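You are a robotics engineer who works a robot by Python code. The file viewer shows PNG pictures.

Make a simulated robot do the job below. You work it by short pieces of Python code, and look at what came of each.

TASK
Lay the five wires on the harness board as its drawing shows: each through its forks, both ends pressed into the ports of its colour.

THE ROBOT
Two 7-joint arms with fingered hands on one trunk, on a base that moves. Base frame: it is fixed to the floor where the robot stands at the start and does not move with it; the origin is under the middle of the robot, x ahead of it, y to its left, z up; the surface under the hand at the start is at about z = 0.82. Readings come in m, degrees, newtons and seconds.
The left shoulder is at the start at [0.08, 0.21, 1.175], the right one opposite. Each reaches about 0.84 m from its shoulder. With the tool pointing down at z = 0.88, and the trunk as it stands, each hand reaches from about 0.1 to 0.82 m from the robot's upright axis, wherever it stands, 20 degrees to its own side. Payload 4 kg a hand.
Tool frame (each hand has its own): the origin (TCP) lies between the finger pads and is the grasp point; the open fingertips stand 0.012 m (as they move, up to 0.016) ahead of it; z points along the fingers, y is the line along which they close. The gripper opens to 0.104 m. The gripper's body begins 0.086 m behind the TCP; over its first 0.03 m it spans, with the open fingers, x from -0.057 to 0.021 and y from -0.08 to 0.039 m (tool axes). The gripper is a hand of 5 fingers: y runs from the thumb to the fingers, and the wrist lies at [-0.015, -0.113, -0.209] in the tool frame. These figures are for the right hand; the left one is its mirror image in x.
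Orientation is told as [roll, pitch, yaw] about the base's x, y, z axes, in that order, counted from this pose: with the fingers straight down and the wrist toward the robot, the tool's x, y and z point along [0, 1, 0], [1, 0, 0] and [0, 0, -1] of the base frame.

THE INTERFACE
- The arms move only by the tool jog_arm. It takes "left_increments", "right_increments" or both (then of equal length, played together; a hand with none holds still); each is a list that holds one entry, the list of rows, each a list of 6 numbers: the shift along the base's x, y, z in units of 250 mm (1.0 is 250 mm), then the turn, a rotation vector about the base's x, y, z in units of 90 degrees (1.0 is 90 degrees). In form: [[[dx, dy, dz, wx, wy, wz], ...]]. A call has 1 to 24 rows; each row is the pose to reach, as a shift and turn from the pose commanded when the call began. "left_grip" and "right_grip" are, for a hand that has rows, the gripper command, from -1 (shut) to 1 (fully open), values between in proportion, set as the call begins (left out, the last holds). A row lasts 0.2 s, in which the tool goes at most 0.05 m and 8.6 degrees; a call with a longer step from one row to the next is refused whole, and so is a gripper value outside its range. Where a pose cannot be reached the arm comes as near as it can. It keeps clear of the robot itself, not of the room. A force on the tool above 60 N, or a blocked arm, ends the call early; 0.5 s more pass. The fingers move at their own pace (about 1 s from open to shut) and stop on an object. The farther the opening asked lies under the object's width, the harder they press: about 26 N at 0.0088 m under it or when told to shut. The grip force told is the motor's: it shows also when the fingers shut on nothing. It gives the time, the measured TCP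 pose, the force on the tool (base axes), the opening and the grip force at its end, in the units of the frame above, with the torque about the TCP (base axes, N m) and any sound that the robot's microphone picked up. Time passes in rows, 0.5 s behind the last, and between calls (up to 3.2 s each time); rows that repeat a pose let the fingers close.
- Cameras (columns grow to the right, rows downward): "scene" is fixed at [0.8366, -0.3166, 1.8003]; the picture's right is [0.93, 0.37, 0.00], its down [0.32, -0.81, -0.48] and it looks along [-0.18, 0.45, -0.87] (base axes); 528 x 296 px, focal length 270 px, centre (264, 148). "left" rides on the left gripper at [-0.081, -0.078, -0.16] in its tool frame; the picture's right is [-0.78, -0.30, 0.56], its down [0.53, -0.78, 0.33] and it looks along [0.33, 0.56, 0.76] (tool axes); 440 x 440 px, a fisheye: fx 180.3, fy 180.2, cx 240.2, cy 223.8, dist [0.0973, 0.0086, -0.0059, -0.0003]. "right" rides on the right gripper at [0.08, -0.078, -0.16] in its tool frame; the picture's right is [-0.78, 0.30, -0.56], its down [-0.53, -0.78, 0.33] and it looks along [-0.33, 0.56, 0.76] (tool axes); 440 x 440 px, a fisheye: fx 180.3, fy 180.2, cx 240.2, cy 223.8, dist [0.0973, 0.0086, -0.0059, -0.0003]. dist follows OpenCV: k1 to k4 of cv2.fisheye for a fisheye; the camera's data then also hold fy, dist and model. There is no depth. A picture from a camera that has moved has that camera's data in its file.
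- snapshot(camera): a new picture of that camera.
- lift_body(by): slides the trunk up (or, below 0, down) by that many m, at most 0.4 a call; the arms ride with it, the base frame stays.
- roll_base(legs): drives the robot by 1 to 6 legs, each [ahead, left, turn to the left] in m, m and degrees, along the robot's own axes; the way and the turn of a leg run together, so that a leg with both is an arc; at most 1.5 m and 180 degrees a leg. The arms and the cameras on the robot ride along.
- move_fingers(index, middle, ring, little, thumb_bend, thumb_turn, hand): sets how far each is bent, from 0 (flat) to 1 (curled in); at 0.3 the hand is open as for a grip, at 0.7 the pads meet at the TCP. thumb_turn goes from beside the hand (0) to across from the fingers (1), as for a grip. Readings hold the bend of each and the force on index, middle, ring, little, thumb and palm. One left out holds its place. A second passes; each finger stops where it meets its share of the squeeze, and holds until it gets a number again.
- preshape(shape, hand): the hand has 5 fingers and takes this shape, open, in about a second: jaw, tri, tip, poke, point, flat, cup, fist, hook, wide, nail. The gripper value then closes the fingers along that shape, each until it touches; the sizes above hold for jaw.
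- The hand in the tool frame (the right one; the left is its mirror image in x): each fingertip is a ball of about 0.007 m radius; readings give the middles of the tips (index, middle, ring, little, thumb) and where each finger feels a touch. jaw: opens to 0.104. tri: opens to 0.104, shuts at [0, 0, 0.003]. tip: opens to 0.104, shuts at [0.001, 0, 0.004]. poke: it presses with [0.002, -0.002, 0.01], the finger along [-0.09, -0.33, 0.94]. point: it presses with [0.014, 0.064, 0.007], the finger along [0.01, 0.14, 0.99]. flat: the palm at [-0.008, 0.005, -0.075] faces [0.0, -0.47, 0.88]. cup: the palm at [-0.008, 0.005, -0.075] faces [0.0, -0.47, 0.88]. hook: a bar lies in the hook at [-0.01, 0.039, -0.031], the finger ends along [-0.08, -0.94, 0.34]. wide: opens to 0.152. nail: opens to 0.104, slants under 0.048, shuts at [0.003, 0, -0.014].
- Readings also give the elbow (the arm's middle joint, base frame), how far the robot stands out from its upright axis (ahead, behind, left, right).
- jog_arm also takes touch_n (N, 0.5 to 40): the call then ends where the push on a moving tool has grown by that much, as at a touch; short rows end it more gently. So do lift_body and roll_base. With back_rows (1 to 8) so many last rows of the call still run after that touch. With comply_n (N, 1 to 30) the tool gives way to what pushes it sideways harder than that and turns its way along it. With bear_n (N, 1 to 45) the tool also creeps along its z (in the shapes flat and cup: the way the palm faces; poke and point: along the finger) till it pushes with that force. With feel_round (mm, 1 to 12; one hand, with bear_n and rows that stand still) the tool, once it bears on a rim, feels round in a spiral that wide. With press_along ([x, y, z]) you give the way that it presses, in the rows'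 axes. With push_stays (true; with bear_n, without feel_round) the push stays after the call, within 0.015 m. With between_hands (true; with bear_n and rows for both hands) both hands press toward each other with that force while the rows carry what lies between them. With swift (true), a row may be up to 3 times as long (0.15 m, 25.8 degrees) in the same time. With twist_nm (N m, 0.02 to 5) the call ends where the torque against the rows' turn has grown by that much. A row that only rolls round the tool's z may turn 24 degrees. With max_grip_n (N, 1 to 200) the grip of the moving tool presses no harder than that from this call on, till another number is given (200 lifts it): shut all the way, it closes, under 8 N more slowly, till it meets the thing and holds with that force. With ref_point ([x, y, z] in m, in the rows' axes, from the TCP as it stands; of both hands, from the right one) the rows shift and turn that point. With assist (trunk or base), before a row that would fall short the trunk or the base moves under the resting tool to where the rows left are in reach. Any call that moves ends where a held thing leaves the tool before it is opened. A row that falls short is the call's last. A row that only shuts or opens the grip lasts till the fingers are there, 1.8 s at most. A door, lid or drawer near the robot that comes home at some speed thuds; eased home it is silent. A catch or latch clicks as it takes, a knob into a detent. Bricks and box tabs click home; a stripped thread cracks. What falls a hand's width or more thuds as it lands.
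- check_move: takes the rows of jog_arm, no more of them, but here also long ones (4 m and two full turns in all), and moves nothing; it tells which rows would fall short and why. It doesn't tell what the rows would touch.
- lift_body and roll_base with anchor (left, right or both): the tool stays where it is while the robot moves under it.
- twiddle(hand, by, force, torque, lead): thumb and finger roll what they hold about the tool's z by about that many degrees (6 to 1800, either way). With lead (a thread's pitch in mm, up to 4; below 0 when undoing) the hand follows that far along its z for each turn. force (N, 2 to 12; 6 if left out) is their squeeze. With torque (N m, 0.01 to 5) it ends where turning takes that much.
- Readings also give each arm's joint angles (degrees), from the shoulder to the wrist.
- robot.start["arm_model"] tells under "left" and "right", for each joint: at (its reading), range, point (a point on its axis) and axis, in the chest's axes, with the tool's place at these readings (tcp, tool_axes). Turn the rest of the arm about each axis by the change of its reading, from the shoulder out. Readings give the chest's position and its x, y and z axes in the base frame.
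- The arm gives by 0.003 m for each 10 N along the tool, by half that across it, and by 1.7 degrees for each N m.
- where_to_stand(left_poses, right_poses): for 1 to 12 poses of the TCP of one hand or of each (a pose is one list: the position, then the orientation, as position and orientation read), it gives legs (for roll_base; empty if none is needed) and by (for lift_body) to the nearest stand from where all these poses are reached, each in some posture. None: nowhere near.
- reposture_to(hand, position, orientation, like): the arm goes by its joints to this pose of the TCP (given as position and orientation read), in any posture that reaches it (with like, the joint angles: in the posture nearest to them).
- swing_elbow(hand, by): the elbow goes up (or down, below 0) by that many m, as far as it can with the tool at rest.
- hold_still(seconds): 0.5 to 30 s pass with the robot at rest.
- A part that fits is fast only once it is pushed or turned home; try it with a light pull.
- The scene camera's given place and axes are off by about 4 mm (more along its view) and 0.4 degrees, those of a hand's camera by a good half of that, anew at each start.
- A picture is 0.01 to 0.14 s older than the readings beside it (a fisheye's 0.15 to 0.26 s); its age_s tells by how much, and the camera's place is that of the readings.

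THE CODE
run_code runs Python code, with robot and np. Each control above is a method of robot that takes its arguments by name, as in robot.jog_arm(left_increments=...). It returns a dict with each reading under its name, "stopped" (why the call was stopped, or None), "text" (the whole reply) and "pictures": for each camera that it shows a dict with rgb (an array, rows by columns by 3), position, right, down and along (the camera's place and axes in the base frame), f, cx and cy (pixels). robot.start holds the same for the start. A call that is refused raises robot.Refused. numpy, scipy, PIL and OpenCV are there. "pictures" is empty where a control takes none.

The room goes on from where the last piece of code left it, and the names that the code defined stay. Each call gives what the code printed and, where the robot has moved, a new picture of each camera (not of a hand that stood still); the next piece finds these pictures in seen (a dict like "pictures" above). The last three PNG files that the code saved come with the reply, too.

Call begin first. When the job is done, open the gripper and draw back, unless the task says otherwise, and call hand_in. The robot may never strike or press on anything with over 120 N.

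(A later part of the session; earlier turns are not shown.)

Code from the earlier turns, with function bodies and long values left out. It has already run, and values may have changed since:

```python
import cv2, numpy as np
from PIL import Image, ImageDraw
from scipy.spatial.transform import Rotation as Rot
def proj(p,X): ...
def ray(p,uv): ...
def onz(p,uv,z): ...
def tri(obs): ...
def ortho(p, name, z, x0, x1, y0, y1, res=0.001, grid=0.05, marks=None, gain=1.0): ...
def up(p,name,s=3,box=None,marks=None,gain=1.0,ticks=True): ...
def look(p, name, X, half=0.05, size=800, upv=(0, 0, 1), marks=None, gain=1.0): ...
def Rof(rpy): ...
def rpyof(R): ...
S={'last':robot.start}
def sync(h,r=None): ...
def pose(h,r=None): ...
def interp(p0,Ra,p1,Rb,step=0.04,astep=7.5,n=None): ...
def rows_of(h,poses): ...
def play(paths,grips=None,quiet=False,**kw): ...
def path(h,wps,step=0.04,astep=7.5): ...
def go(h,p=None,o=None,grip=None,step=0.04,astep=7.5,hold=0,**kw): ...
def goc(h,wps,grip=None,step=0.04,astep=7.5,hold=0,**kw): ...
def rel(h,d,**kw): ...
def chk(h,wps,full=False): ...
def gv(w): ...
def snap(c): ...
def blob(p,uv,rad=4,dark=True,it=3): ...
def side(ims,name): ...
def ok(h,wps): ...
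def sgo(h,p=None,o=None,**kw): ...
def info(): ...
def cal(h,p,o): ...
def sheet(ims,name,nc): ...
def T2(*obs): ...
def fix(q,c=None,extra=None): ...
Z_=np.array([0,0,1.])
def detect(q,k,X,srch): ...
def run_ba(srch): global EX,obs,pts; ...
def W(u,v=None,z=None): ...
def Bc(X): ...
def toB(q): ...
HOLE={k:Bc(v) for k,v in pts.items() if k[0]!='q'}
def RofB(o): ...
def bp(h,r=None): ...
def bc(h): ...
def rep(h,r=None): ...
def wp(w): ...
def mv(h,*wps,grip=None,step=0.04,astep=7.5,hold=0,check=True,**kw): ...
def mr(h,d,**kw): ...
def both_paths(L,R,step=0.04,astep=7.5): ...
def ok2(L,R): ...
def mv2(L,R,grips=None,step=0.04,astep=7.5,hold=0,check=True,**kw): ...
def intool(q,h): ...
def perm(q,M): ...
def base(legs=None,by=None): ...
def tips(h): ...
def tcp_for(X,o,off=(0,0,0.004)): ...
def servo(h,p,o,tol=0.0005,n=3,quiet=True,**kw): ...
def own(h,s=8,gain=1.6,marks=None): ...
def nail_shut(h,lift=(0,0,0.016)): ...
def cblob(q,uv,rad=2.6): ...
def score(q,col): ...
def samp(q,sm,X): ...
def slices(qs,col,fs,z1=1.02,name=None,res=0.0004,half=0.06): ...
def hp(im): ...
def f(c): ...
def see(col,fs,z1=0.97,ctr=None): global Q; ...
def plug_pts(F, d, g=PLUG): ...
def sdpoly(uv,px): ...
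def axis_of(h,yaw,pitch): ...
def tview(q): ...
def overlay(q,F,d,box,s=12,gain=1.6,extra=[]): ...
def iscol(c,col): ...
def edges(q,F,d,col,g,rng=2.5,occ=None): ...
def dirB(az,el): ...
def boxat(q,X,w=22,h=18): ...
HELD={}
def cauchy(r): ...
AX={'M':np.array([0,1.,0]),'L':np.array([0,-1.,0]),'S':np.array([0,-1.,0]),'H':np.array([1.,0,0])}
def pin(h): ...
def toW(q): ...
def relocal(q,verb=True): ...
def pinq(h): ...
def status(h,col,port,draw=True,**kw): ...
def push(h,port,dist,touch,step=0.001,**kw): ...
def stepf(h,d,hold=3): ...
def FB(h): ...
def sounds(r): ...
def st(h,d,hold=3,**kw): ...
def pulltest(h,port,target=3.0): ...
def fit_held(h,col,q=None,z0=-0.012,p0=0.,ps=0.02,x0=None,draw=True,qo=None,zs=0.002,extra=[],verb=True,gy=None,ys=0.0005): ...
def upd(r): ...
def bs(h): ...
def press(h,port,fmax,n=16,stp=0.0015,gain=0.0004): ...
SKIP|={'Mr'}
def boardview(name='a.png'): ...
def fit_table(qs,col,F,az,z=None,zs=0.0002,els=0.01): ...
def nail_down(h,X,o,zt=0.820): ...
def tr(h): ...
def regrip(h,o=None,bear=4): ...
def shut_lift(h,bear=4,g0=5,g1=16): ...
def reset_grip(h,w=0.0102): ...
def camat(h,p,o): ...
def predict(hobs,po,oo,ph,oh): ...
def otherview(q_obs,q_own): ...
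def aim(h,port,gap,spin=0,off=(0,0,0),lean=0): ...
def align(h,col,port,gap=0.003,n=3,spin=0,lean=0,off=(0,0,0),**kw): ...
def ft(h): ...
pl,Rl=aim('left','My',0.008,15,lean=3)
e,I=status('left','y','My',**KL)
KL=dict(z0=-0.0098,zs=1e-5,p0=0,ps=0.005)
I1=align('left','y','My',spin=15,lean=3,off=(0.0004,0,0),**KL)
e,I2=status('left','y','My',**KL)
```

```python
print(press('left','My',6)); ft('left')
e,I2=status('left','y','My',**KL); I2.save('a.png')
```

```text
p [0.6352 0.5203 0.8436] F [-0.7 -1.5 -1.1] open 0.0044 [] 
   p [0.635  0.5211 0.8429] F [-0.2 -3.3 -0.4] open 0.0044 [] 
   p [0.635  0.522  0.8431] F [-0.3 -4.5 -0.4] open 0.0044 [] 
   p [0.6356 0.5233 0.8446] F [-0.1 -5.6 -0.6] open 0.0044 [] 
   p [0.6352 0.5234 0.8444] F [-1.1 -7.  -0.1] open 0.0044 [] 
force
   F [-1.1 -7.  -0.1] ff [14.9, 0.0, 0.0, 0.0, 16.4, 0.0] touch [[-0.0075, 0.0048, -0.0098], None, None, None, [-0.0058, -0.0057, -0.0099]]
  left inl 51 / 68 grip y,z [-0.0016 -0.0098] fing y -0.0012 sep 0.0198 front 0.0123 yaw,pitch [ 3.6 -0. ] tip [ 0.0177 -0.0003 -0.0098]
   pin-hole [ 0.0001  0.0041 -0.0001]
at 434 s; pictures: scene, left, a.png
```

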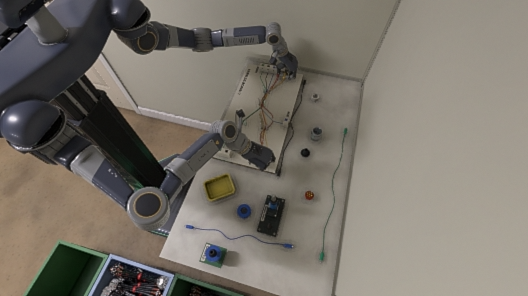

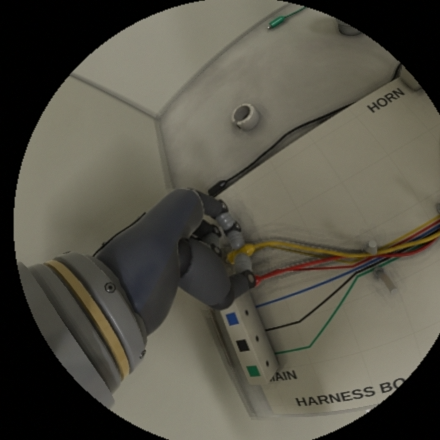

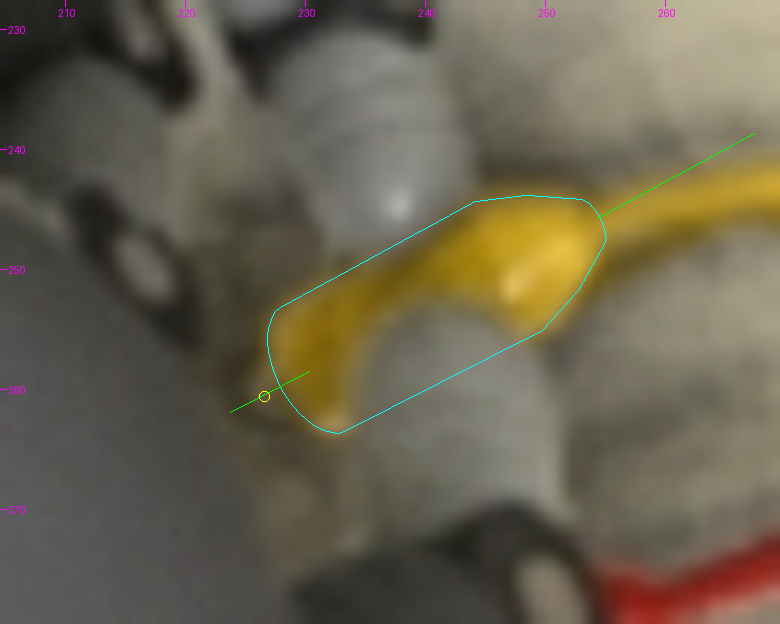

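```python
res=press('left','My',21); print(res); ft('left')
e,I2=status('left','y','My',**KL); I2.save('a.png')
```

```text
p [0.6356 0.5236 0.8441] F [ 0.3 -8.4 -1.2] open 0.004 [] 
   p [0.6368 0.5241 0.8435] F [  0.1 -10.2  -1.7] open 0.004 [] 
   p [0.6352 0.5245 0.8439] F [ -0.4 -11.7  -1.4] open 0.004 [] 
   p [0.6355 0.5246 0.8434] F [ -1.2 -13.    0.3] open 0.0038 [] 
   p [0.6353 0.5278 0.8435] F [ -1.2 -13.6  -0.7] open 0.0038 [] 
   p [0.635  0.5283 0.8433] F [ -0.4 -13.7  -0. ] open 0.0038 [] 
   p [0.6344 0.5292 0.8436] F [ -0.9 -14.4   0.9] open 0.0038 [] 
   p [0.6364 0.5311 0.8443] F [ -0.9 -14.9   1. ] open 0.0039 [] 
   p [0.6347 0.5325 0.844 ] F [  0.5 -13.6  -0.1] open 0.0039 [] 
   p [0.6357 0.5345 0.8436] F [ -0.4 -14.3  -0. ] open 0.0039 [] 
   p [0.6351 0.5343 0.8441] F [ -1.4 -14.3   1.4] open 0.0049 [] 
   p [0.635  0.5354 0.8439] F [  1.1 -15.7  -0.5] open 0.0049 [] 
   p [0.6351 0.5356 0.8439] F [  0.6 -18.   -1.3] open 0.0048 [] 
   p [0.6352 0.5358 0.8439] F [ -0.3 -20.8   0.8] open 0.0049 [] 
   p [0.6353 0.5359 0.8438] F [ -1.8 -23.7   1.4] open 0.0049 [] 
force
   F [ -1.8 -23.7   1.4] ff [32.5, 0.1, 0.0, 0.0, 20.9, 0.0] touch [[-0.0013, 0.0077, -0.0101], None, None, None, [-0.0021, -0.0104, -0.0118]]
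  left inl 70 / 76 grip y,z [-0.0017 -0.0098] fing y -0.002 sep 0.0198 front 0.0011 yaw,pitch [1.8 0. ] tip [ 0.0066 -0.0014 -0.0098]
   pin-hole [-0.0003  0.0056 -0.0009]
at 448 s; pictures: scene, left, a.png
```

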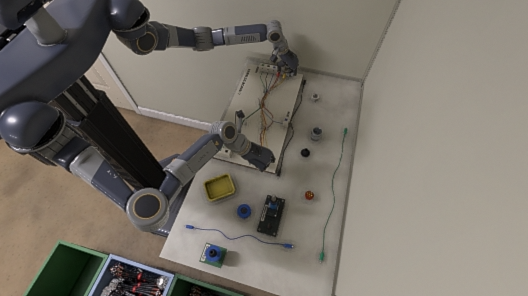

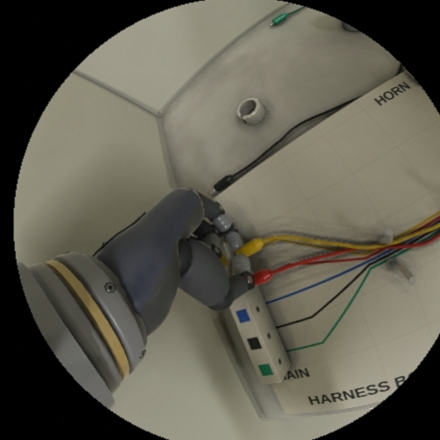

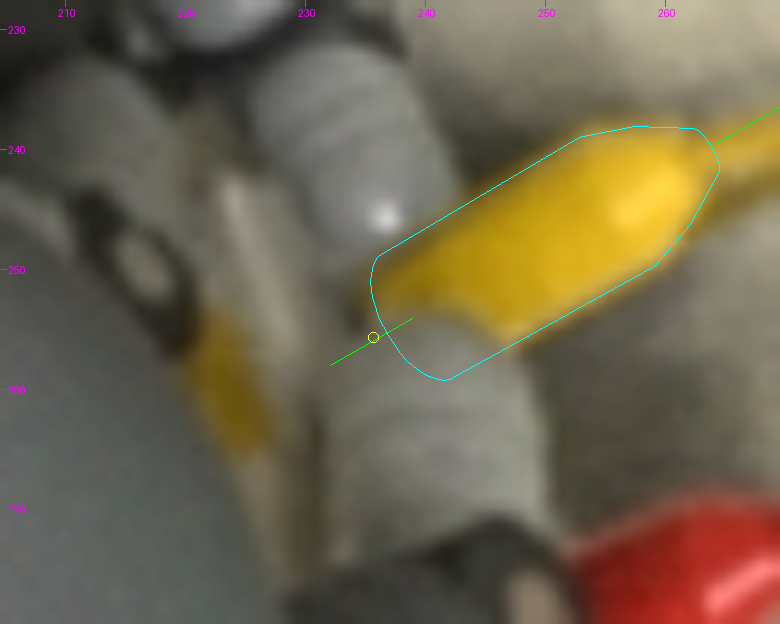

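```python
def relax(h,port,target=0.0):
    a=AX[port[0]]
    for i in range(10):
        F=FB(h); f=F@a
        if abs(f-target)<0.8: break
        lat=F-a*f
        r=st(h,-a*np.clip((target-f)*0.00045,-0.003,0.004)+lat*0.0003*(np.linalg.norm(lat)>1.2))
relax('left','My',-4); e,I1=status('left','y','My',x0=HELD['left']['x'],**KL)
relax('left','My',0); e,I2=status('left','y','My',x0=HELD['left']['x'],**KL); ft('left'); side([I1,I2],'a.png')
```

```text
p [0.6351 0.5358 0.844 ] F [  1.2 -18.2  -1.1] open 0.0049 [] 
   p [0.6346 0.5355 0.8441] F [  2.3 -11.6  -0.9] open 0.0048 [] 
   p [0.6346 0.5352 0.844 ] F [ 1.7 -5.9  0.8] open 0.0048 [] 
   p [0.6348 0.5351 0.844 ] F [-0.6 -5.8  0.8] open 0.0048 [] 
   p [0.6347 0.535  0.844 ] F [ 0.1 -3.7  0.8] open 0.0048 [] 
  left inl 67 / 73 grip y,z [-0.0011 -0.0098] fing y -0.001 sep 0.0205 front 0.002 yaw,pitch [3.6 0. ] tip [ 0.0075 -0.0004 -0.0098]
   pin-hole [ 0.0001  0.0052 -0.0005]
   p [0.6341 0.5339 0.8453] F [ 1.6 -2.1  1.6] open 0.0048 [] 
   p [0.6339 0.5335 0.8454] F [ 1.2 -0.8  0.4] open 0.0048 [] 
  left inl 72 / 80 grip y,z [-0.0008 -0.0098] fing y -0.001 sep 0.0206 front 0.0025 yaw,pitch [4.3 0. ] tip [ 0.008   0.0001 -0.0098]
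   pin-hole [-0.0002  0.0056 -0.001 ]
   F [ 1.2 -0.8  0.4] ff [19.1, 0.1, 0.1, 0.0, 16.7, 0.1] touch [[-0.0003, 0.0069, -0.0101], None, None, None, [-0.0021, -0.0076, -0.011]]
at 454 s; pictures: scene, right, a.png
```

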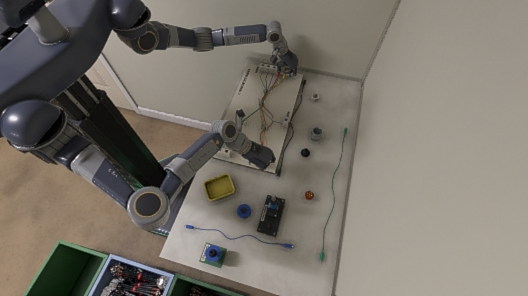

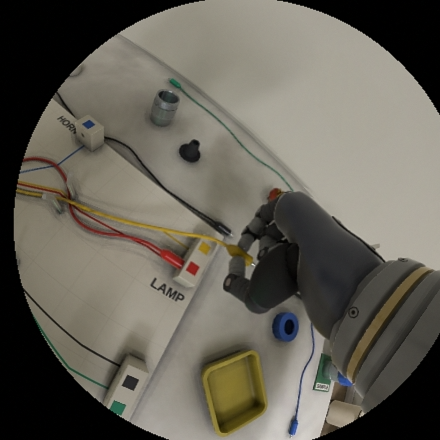

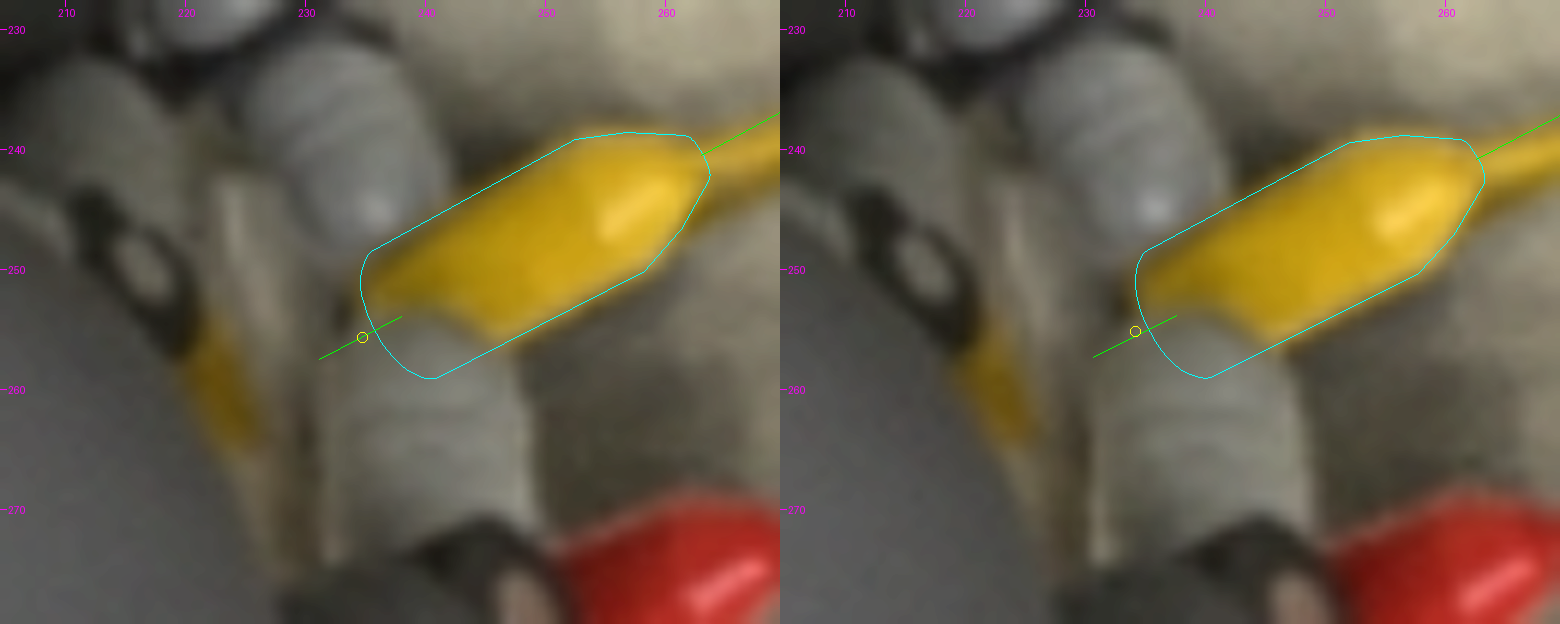

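```python
mv('left',None,grip=gv(0.0135),hold=5); ft('left')
e,I0=status('left','y','My',x0=HELD['left']['x'],**KL)
r=mr('left',[0,-0.0145,0],step=0.002,hold=2,touch_n=3); ft('left')
e,I1=status('left','y','My',**KL); side([I0,I1],'a.png')
```

```text
L t 456.2 p [0.6341 0.5344 0.8448] o [ 4.4 14.7  6.2] F [ 0.5 -1.9  0.5] open 0.0121 g 0.0 ff [1.7, 0.0, 0.1] stop None 
   F [-0.1 -1.2  0.4] ff [1.7, 0.0, 0.1, 0.1, 0.1, 0.0] touch [[0.0028, 0.0147, -0.0122], None, None, None, None]
  left inl 58 / 80 grip y,z [-0.0004 -0.0098] fing y 0.0 sep 0.0278 front 0.0026 yaw,pitch [ 8.1 -0. ] tip [ 0.008   0.0012 -0.0098]
   pin-hole [ 0.0016  0.0048 -0.001 ]
L t 458.6 p [0.6339 0.519  0.8446] o [ 4.3 14.7  6.3] F [ 1.  -0.5 -1.1] open 0.0143 g 0.0 ff [0.0, 0.0, 0.1] stop None 
   F [-0.4 -0.3  0. ] ff [0.0, 0.0, 0.0, 0.1, 0.1, 0.1] touch None
  left inl 43 / 62 grip y,z [ 0.     -0.0098] fing y 0.0005 sep 0.0288 front 0.0184 yaw,pitch [2.6 0. ] tip [ 0.0239  0.0013 -0.0098]
   pin-hole [-0.0003  0.0064 -0.0003]
at 459 s; pictures: scene, left, a.png
```

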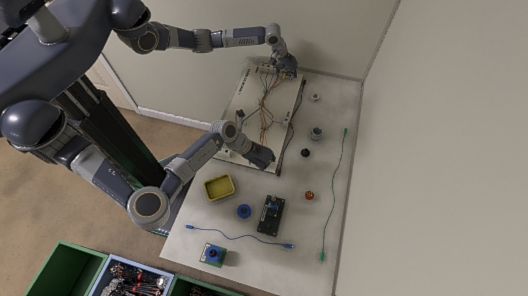

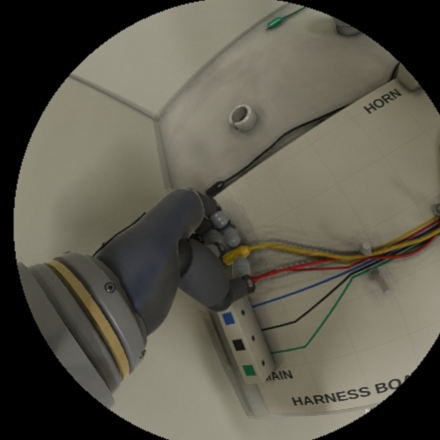

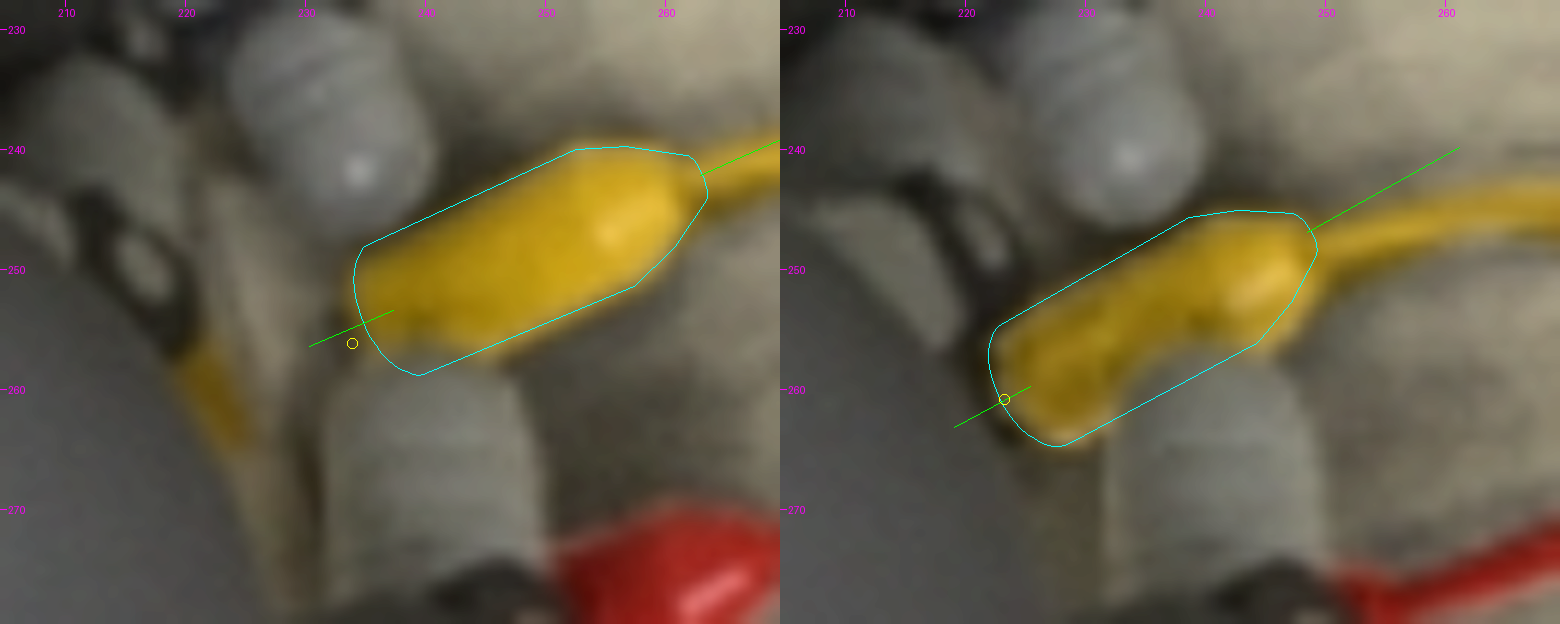

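```python
st('left',bc('left')[1][:,2]*0.002+[0,0.0005,0]); ft('left')
for g in (8,16,26):
    mv('left',None,grip=-1,hold=5,max_grip_n=g,quiet=True); tr('left'); print(np.round(FB('left'),1))
KL2=dict(z0=-0.0118,zs=1e-5,p0=0,ps=0.005)
e,I0=status('left','y','My',**KL2)
def press(h,port,fmax,maxadv=0.012,n=24,stp=0.0015,gain=0.0004):
    a=AX[port[0]]; F=FB(h); p0=bp(h)[0]@a
    for i in range(n):
        lat=F-a*(F@a); d=np.clip(lat*gain,-0.001,0.001)*(np.linalg.norm(lat)>1.2)
        r=st(h,a*stp+d); F=FB(h)
        if sounds(r): return 'snap'
        if r['stopped']: return 'stop'
        if -F@a>fmax: return 'force'
        if bp(h)[0]@a-p0>maxadv: return 'far'
    return 'end'
print(press('left','My',22,0.008)); ft('left')
e,I1=status('left','y','My',**KL2); side([I0,I1],'a.png')
```

```text
p [0.6339 0.52   0.8421] F [ 0.9 -1.   1.2] open 0.0144 [] 
   F [ 0.9 -1.   1.2] ff [0.0, 0.8, 0.1, 0.0, 0.8, 0.0] touch [None, [0.0171, 0.0156, -0.028], None, None, [-0.001, -0.0278, -0.0096]]
    g 3.8 touch [[-0.003, 0.0051, -0.0119], [-0.0028, -0.0067, -0.0131]] tips [-0.0026, 0.0099, -0.014] [-0.0021, -0.0116, -0.0159]
[ 0.1 -0.   0.4]
    g 7.5 touch [[-0.0015, 0.0044, -0.0112], [-0.0031, -0.0063, -0.013]] tips [-0.0045, 0.0105, -0.014] [-0.0034, -0.0119, -0.0164]
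[0.4 0.9 0.2]
    g 11.5 touch [[-0.0019, 0.0053, -0.0099], [-0.003, -0.0055, -0.0121]] tips [-0.0034, 0.0093, -0.0134] [-0.0028, -0.0104, -0.0162]
[-0.2  1.   0.6]
  left inl 51 / 61 grip y,z [-0.0012 -0.0118] fing y -0.0006 sep 0.0197 front 0.0166 yaw,pitch [ 5.3 -0. ] tip [ 0.022   0.0012 -0.0118]
   pin-hole [0.     0.005  0.0001]
   p [0.6346 0.5198 0.8421] F [ 0.2 -2.4 -0.1] open 0.006 [] 
   p [0.6348 0.5198 0.8419] F [ 0.7 -5.  -0.1] open 0.006 [] 
   p [0.6351 0.52   0.8417] F [-0.4 -6.7  0.2] open 0.0056 [] 
   p [0.6341 0.5202 0.8419] F [-0.4 -9.4  0.1] open 0.0055 [] 
   p [0.6341 0.5206 0.8419] F [  0.  -11.2   0. ] open 0.0056 [] 
   p [0.6348 0.522  0.8402] F [  0.4 -12.9   0.4] open 0.0056 [] 
   p [0.6349 0.5223 0.8402] F [  0.9 -14.6   0.1] open 0.0056 [] 
   p [0.6358 0.5243 0.8407] F [ -0.2 -15.   -0.2] open 0.0053 [] 
   p [0.636  0.5248 0.8409] F [  0.5 -16.1  -0.2] open 0.0047 [] 
   p [0.6356 0.5252 0.8426] F [  0.1 -16.7   0.3] open 0.0045 [] 
   p [0.6344 0.526  0.8416] F [  0.7 -18.   -0. ] open 0.0044 [] 
   p [0.637  0.5264 0.8425] F [ -1.1 -18.8   0.2] open 0.0042 [] 
   p [0.6356 0.5279 0.8421] F [ -0.  -19.7   0.2] open 0.0042 [] 
   p [0.6363 0.531  0.842 ] F [  0.3 -20.5  -0. ] open 0.0045 [] 
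far
   F [  0.3 -20.5  -0. ] ff [22.1, 0.5, 0.1, 0.1, 25.2, 0.1] touch [[-0.0023, 0.0041, -0.0105], [0.0108, 0.0102, -0.0281], None, None, [-0.0071, -0.0062, -0.0108]]
  left inl 65 / 69 grip y,z [-0.0018 -0.0118] fing y -0.001 sep 0.0197 front 0.0082 yaw,pitch [-2.1 -0. ] tip [ 0.0136 -0.0025 -0.0118]
   pin-hole [-0.0003  0.0051  0.0005]
at 477 s; pictures: scene, left, a.png
```

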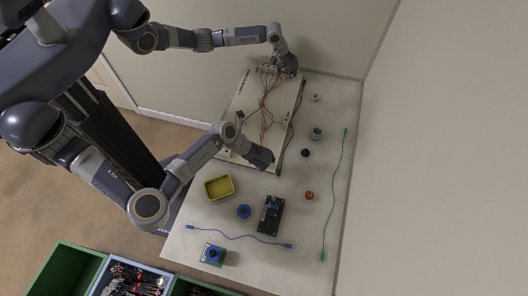

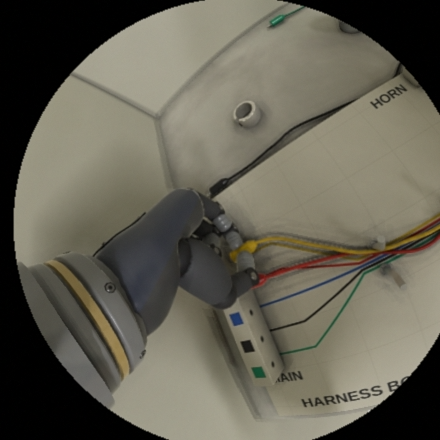

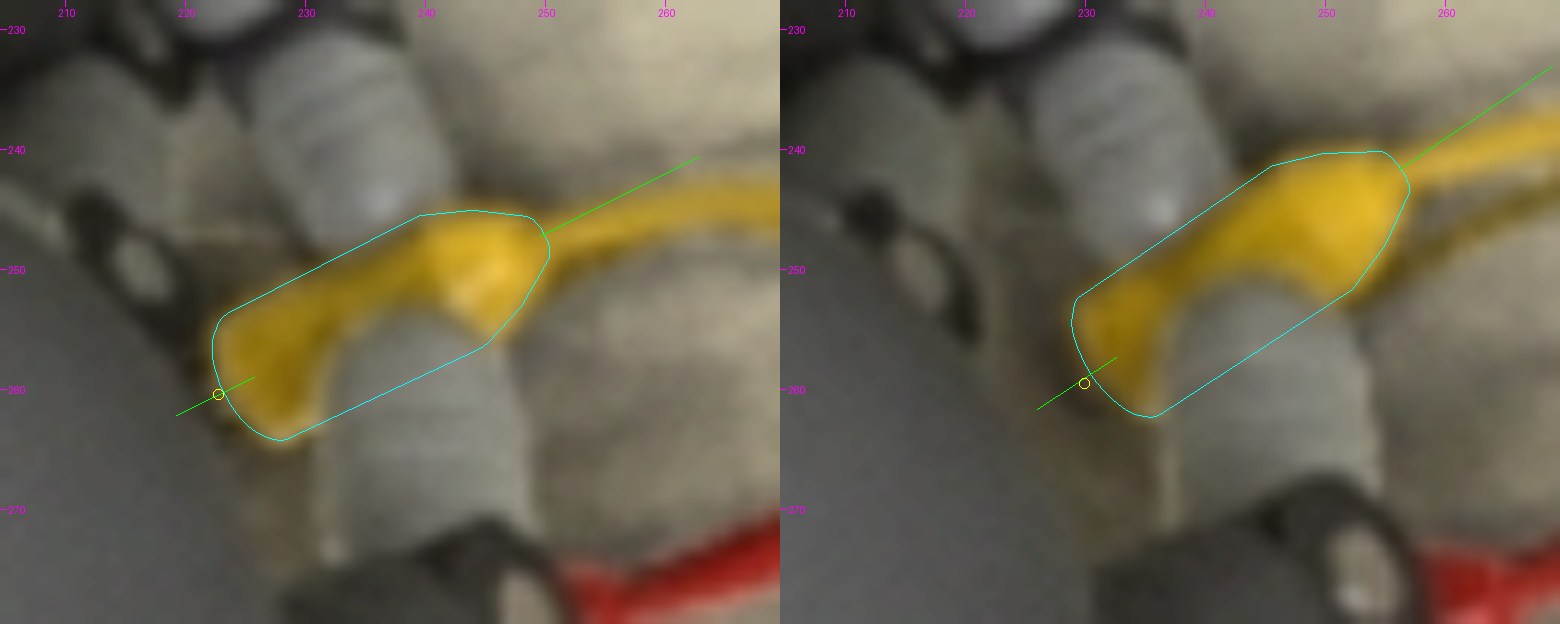

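```python
relax('left','My',0)
e,I0=status('left','y','My',**KL2)
mv('left',None,grip=gv(0.0145),hold=5); ft('left')
e,I1=status('left','y','My',**KL2); side([I0,I1],'a.png')
```

```text
p [0.6362 0.5309 0.842 ] F [  1.6 -15.2   0.2] open 0.0045 [] 
   p [0.6361 0.5306 0.8422] F [ 0.8 -9.3 -0. ] open 0.0044 [] 
   p [0.6335 0.5287 0.8437] F [ 1.5 -4.2 -0. ] open 0.004 [] 
   p [0.6348 0.5263 0.8421] F [ 1.6 -1.1  1.9] open 0.0036 [] 
   p [0.6349 0.5261 0.8422] F [ 0.1 -0.2  0.6] open 0.0036 [] 
  left inl 54 / 60 grip y,z [-0.0014 -0.0118] fing y -0.0007 sep 0.0203 front 0.0097 yaw,pitch [ 1.1 -0. ] tip [ 0.0151 -0.001  -0.0118]
   pin-hole [-0.0002  0.0049  0.0004]
L t 484.0 p [0.6352 0.5259 0.8421] o [ 4.3 14.7  6.3] F [ 0.5 -0.1  1.1] open 0.0127 g 0.0 ff [0.0, 0.4, 0.3] stop None 
   F [-0.2 -0.2  0.8] ff [0.0, 0.4, 0.0, 0.0, 0.3, 0.0] touch [None, [0.0109, 0.0112, -0.027], None, None, [-0.0073, -0.0088, -0.0123]]
  left inl 39 / 63 grip y,z [-0.0004 -0.0118] fing y -0.0004 sep 0.0283 front 0.0082 yaw,pitch [13.6 -0. ] tip [ 0.0132  0.0037 -0.0118]
   pin-hole [ 0.0049  0.0032 -0.001 ]
at 484 s; pictures: scene, left, a.png
```

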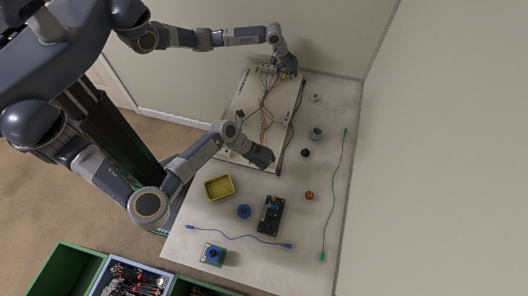

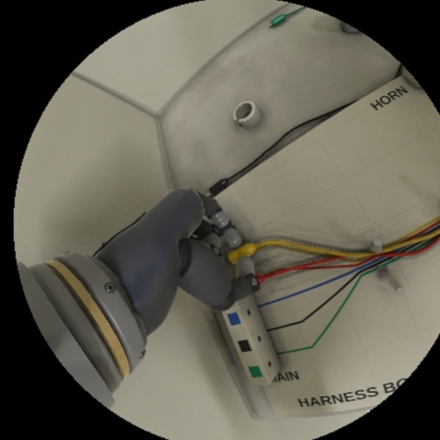

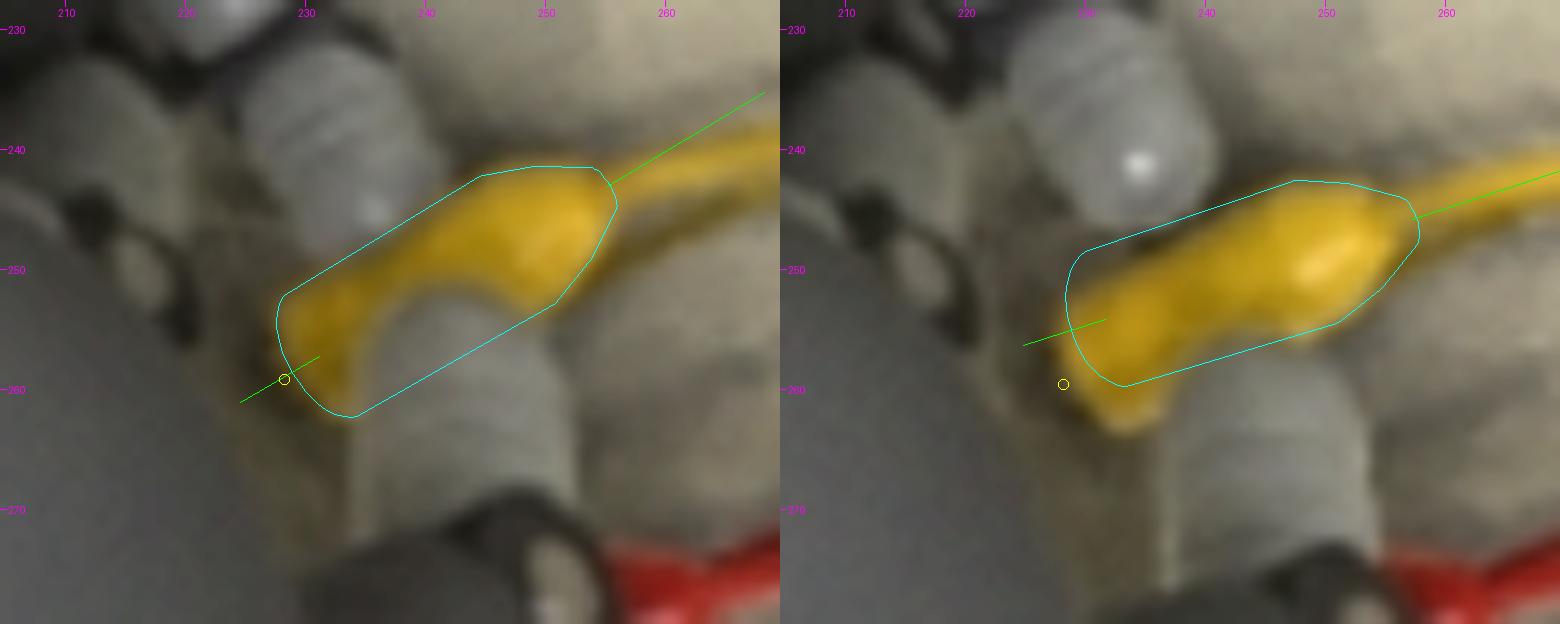

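```python
r=mr('left',[0,-0.0195,0],step=0.002,hold=2,touch_n=3); ft('left')
st('left',bc('left')[1][:,2]*0.002); ft('left')
x0=np.array([-0.0005,-0.0138,0.028,0.08,0]); KL3=dict(z0=-0.0138,zs=1e-5,p0=0,ps=0.005)
e,I0=status('left','y','My',x0=x0,**KL3)
mv('left',None,grip=-1,hold=8,max_grip_n=6); tr('left'); ft('left')
e,I1=status('left','y','My',x0=x0,**KL3); side([I0,I1],'a.png')
```

```text
L t 486.6 p [0.6356 0.5074 0.8428] o [ 4.4 14.7  6.3] F [0.3 1.3 0.5] open 0.0151 g 0.2 ff [0.1, 0.0, 0.0] stop None 
   F [ 0.1 -0.1  0. ] ff [0.1, 0.0, 0.0, 0.0, 0.0, 0.0] touch None
   p [0.635  0.5074 0.8405] F [-0.2 -0.2  0.1] open 0.0151 [] 
   F [-0.2 -0.2  0.1] ff [0.0, 0.0, 0.0, 0.0, 0.0, 0.0] touch None
  left inl 31 / 42 grip y,z [-0.     -0.0138] fing y 0.0001 sep 0.0305 front 0.0297 yaw,pitch [-4.9  0. ] tip [ 0.0351 -0.0033 -0.0138]
   pin-hole [-0.0038  0.0056  0.0016]
L t 490.8 p [0.635  0.5069 0.8406] o [ 4.4 14.7  6.3] F [ 0.  -1.9 -0.4] open 0.0 g 4.7 ff [4.7, 0.1, 4.1] stop None 
    g 4.7 touch [[-0.0014, -0.0007, -0.0112], [0.0001, -0.0061, -0.0129]] tips [-0.0041, 0.0044, -0.014] [-0.0024, -0.0113, -0.0149]
   F [-0.2 -0.9  0.3] ff [4.7, 0.1, 0.0, 0.0, 4.1, 0.0] touch [[-0.0014, -0.0007, -0.0112], None, None, None, [0.0001, -0.0061, -0.0129]]
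Traceback (most recent call last):
  File "code91", line 7, in <module>
    e,I1=status('left','y','My',x0=x0,**KL3); side([I0,I1],'a.png')
         ~~~~~~^^^^^^^^^^^^^^^^^^^^^^^^^^^^^
  File "code44", line 3, in status
    q=relocal(bs(h),verb=False); I=fit_held(h,col,q,draw=draw,extra=[HOLE[port]],**kw); e=pinq(h)-HOLE[port]; print('   pin-hole',e); return e,I
                                   ~~~~~~~~^^^^^^^^^^^^^^^^^^^^^^^^^^^^^^^^^^^^^^^^^^^
  File "code51", line 24, in fit_held
    sc_,x,E,n=best; F,d=FD(x); HELD[h]=dict(F=F,d=d,x=x,t=t,q=q)
    ^^^^^^^^^
TypeError: cannot unpack non-iterable NoneType object
at 491 s; pictures: scene, left
```

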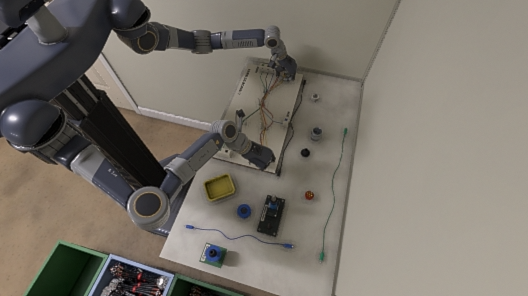

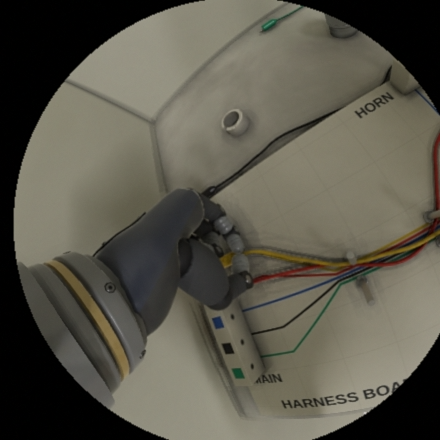

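```python
q=relocal(bs('left'),verb=False); t=tview(q); p,R=q['tcp']
Fi=R.T@(HOLE['My']-AX['M']*0.0037-p); di=R.T@AX['M']; print(Fi,di,Fi-di*0.0295)
I1=overlay(t,Fi,di,(200,225,270,280)); side([I0,I1],'a.png')
```

```text
[ 0.026  0.    -0.013] [0.9933 0.1054 0.0465] [-0.0033 -0.0031 -0.0144]
at 491 s; pictures: a.png
```

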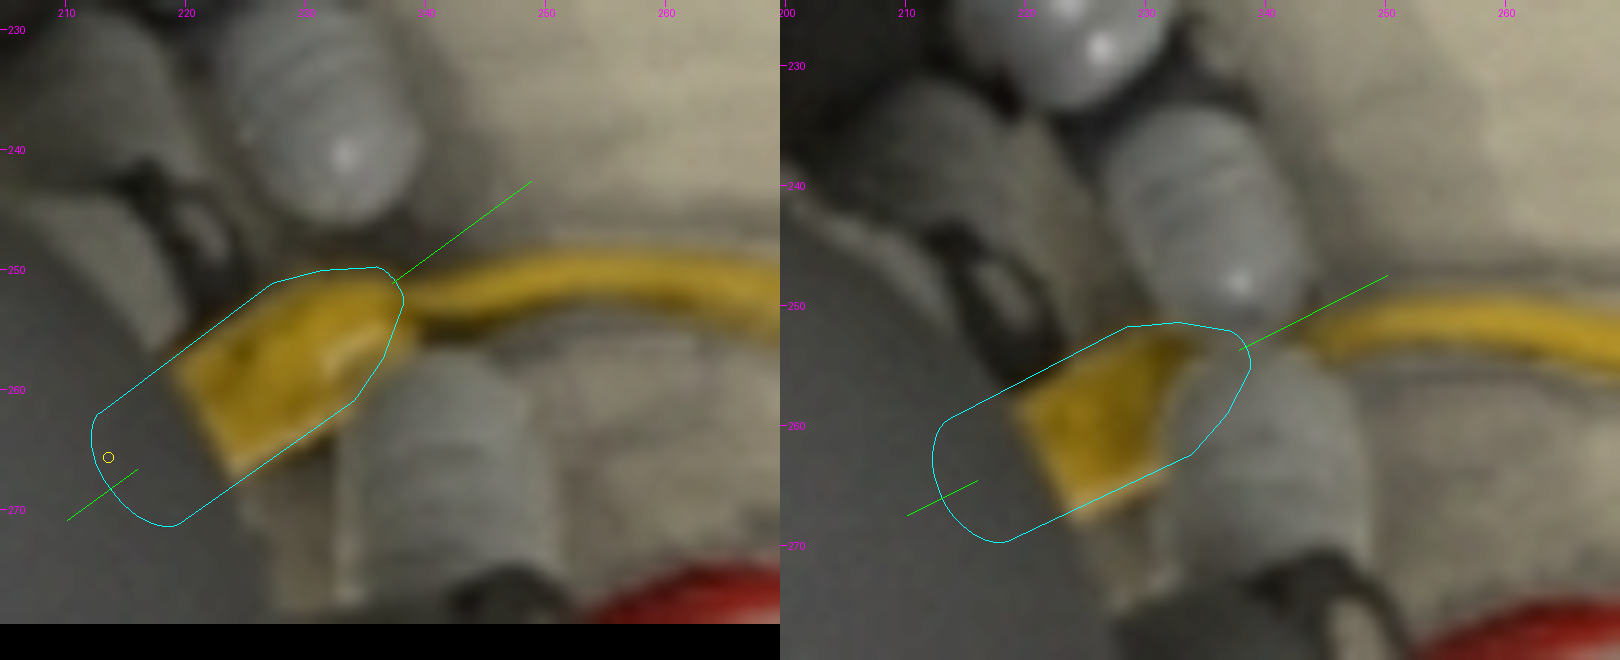

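```python
def ideal(h,port,gap=0.0037):
    q=relocal(bs(h),verb=False); t=tview(q); p,R=q['tcp']; a=AX[port[0]]
    Fi=R.T@(HOLE[port]-a*gap-p); di=R.T@a; print('   ideal front',Fi,'rear',Fi-di*0.0295)
    return overlay(t,Fi,di,(200,225,270,280) if h=='left' else (208,225,278,280))
for g in (14,22): mv('left',None,grip=-1,hold=4,max_grip_n=g,quiet=True); tr('left'); print(np.round(FB('left'),1))
st('left',[0,0,0.001])
res=press('left','My',14,0.008); print(res); ft('left'); I0=ideal('left','My'); I0.save('a.png')
```

```text
g 13.9 touch [[-0.0012, 0.0005, -0.0115], [-0.0018, -0.005, -0.0137]] tips [-0.0054, 0.0047, -0.0134] [-0.0034, -0.0095, -0.015]
[-0.2 -2.   0.2]
    g 22.1 touch [[-0.0014, 0.001, -0.0132], [0.0001, -0.0041, -0.0124]] tips [-0.0051, 0.0027, -0.0141] [-0.0017, -0.0094, -0.0162]
[-0.5 -3.5  0.2]
   p [0.6358 0.5063 0.8417] F [-0.1 -4.3 -0.4] open 0.0 [] 
   p [0.6358 0.5064 0.8416] F [-0.3 -5.3 -0.2] open 0.0 [] 
   p [0.6363 0.5065 0.8415] F [ 0.6 -8.6  0. ] open 0.0 [] 
   p [0.6361 0.5062 0.8405] F [ -0.2 -10.5  -0.1] open 0.0 [] 
   p [0.6363 0.5065 0.8406] F [  0.2 -11.7  -0.1] open 0.0 [] 
   p [0.6361 0.5072 0.8401] F [ -0.1 -13.1  -0.1] open 0.0 [] 
   p [0.6359 0.509  0.8427] F [ -0.4 -10.9   0.2] open 0.0 ['heard: snap'] 
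snap
   F [ -0.4 -10.9   0.2] ff [18.2, 0.0, 0.0, 0.0, 11.4, 0.0] touch [[-0.0011, -0.0004, -0.012], None, None, None, [0.0007, -0.0042, -0.0128]]
   ideal front [ 0.0229 -0.0013 -0.0119] rear [-0.0064 -0.0042 -0.0134]
at 499 s; pictures: scene, left, a.png
```

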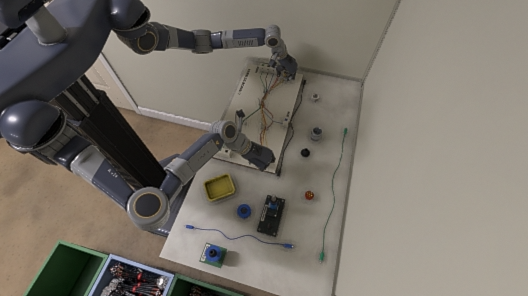

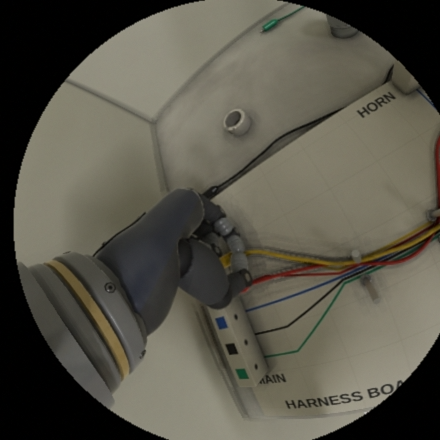

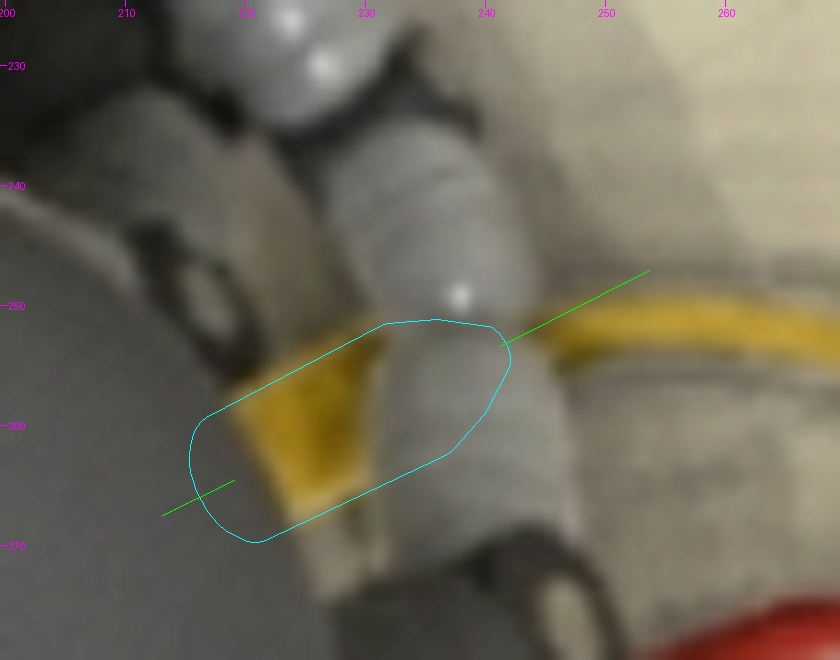

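```python
st('left',AX['M']*0.0015)
pulltest('left','My')
def release(h,port,w=0.018):
    a=AX[port[0]]
    mv(h,None,grip=gv(w),hold=5,quiet=True); ft(h)
    up_=-bc(h)[1][:,2]
    r=mr(h,up_*0.014,step=0.004,touch_n=4,quiet=True)
    if r['stopped']: print('STOP',r['stopped'][:50]); ft(h); return
    mr(h,up_*0.03,step=0.015)
release('left','My'); SKIP|={'My'}
mv('left',([0.62,0.49,0.93],[0,0,0]),hold=1,quiet=True)
a=bs('left'); look(a,'a.png',[0.61,0.52,0.855],0.05,700,gain=1.6);
```

```text
p [0.6361 0.509  0.8429] F [ -0.6 -12.2   0.2] open 0.0 [] 
   p [0.6359 0.5101 0.8419] F [ 0.2 -8.   0. ] open 0.0 [] 
   p [0.6349 0.5104 0.8417] F [-0.4 -1.3  1.1] open 0.0 [] 
   p [0.6367 0.5103 0.8401] F [-1.3  2.5  1.9] open 0.0 [] 
   p [0.6351 0.5088 0.8425] F [-0.   0.9  0.6] open 0.0 [] 
   F [-0.  -0.  -0.1] ff [0.1, 0.0, 0.0, 0.0, 0.1, 0.0] touch None
L t 510.2 p [0.646  0.5066 0.8843] o [ 4.3 14.6  6.3] F [0.  0.4 1. ] open 0.0192 g 0.0 ff [0.1, 0.0, 0.0] stop None
at 511 s; pictures: scene, left, a.png
```

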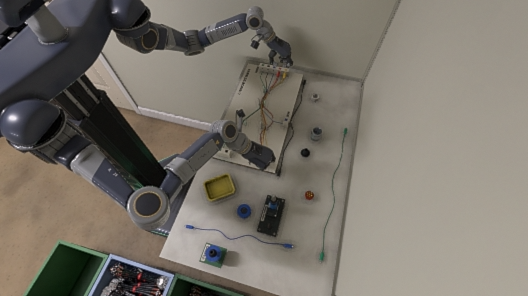

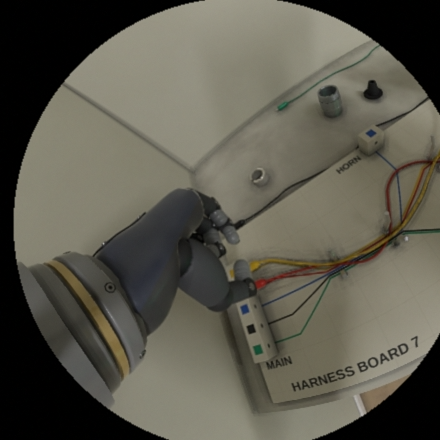

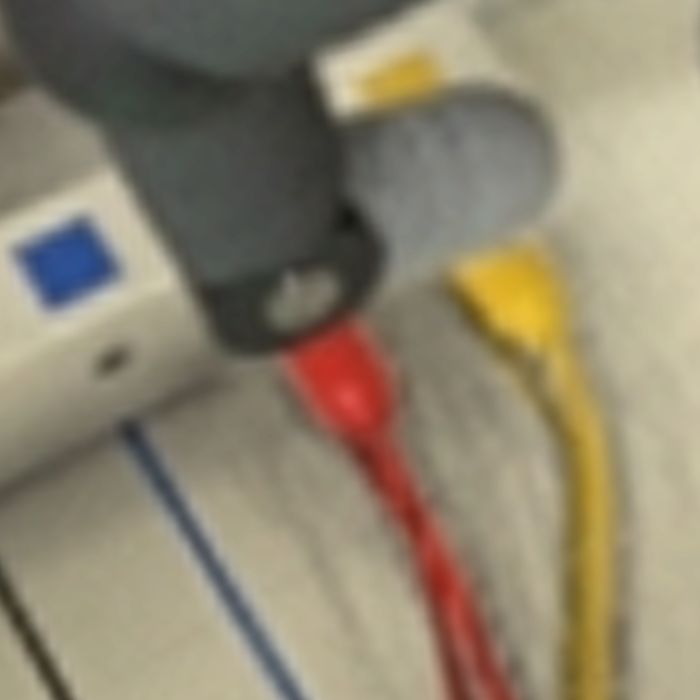

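```python
mv('left',([0.60,0.48,0.97],[0,0,0]),quiet=True)
mv('right',None,grip=-1,hold=5,max_grip_n=16,quiet=True); tr('right')
KR=dict(z0=-0.0115,zs=1e-5,p0=np.radians(2),ps=0.005)
fit_held('right','y',draw=False,**KR)
pr,Rr=aim('right','Ly',0.008,17,lean=3); print(pr,rpyof(Rr))
mv('right',(pr+[0,-0.01,0.05],Rr),(pr+[0,0,0.03],Rr),(pr+[0,0,0.012],Rr),step=0.008,astep=3,hold=2); tr('right'); info()
fit_held('right','y',draw=False,**KR); pr,Rr=aim('right','Ly',0.008,17,lean=3)
r=mv('right',(pr,Rr),step=0.002,astep=1,hold=2,touch_n=3); ft('right')
e,I=status('right','y','Ly',**KR); I.save('c.png'); boardview('a.png')
```

```text
g 15.9 touch [[0.0028, 0.0051, -0.0142], [0.0027, -0.0065, -0.0157]] tips [0.0042, 0.0085, -0.014] [0.0045, -0.0119, -0.0154]
  right inl 73 / 83 grip y,z [-0.0011 -0.0115] fing y -0.0017 sep 0.0204 front 0.0142 yaw,pitch [-1.6  2. ] tip [-0.0197 -0.0017 -0.0107]
[0.6689 0.0934 0.8429] [-4.6496 17.0847  0.7535]
R t 516.8 p [0.6685 0.0924 0.8521] o [-4.8 17.3  1.1] F [ 0.9 -0.4  0.6] open 0.0058 g 15.9 ff [13.3, 0.1, 13.0] stop None 
    g 15.9 touch [[0.0039, 0.0046, -0.0141], [0.004, -0.0052, -0.0146]] tips [0.0042, 0.0085, -0.014] [0.0034, -0.0115, -0.0147]
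   left_elbow [0.1911, 0.4685, 1.0297]
   right_elbow [0.4932, -0.1238, 1.1369]
   left_joint angles [77.3, 53.2, -52.4, 88.5, 53.9, -81.9, -11.7]
   right_joint angles [-10.6, 74.2, -88.7, 46.5, 58.0, -73.0, 59.1]
   stands out [0.624, 0.27, 0.536, 0.283]
   robot x, y, heading [0.1117, 0.0218, 5.2]
   chest position [0.114, 0.0223, 1.2176]
   trunk travel left (down, up) [-0.592, 0.248]
  right inl 64 / 75 grip y,z [-0.0013 -0.0115] fing y -0.0015 sep 0.02 front 0.0139 yaw,pitch [-0.7  2. ] tip [-0.0194 -0.0016 -0.0107]
R t 518.9 p [0.6707 0.0923 0.8413] o [-4.9 17.4 -0. ] F [ 0.  -1.  -0.3] open 0.0053 g 16.1 ff [15.4, 0.0, 15.2] stop None 
   F [-0.1  0.1 -0.3] ff [15.4, 0.0, 0.0, 0.1, 15.2, 0.1] touch [[0.0066, 0.0034, -0.0146], None, None, None, [0.0045, -0.007, -0.015]]
  right inl 52 / 64 grip y,z [-0.0015 -0.0115] fing y -0.0015 sep 0.0183 front 0.0127 yaw,pitch [9.9 2. ] tip [-0.0178  0.0022 -0.0107]
   pin-hole [ 0.0053  0.0092 -0.002 ]
at 519 s; pictures: scene, right, left, c.png, a.png
```

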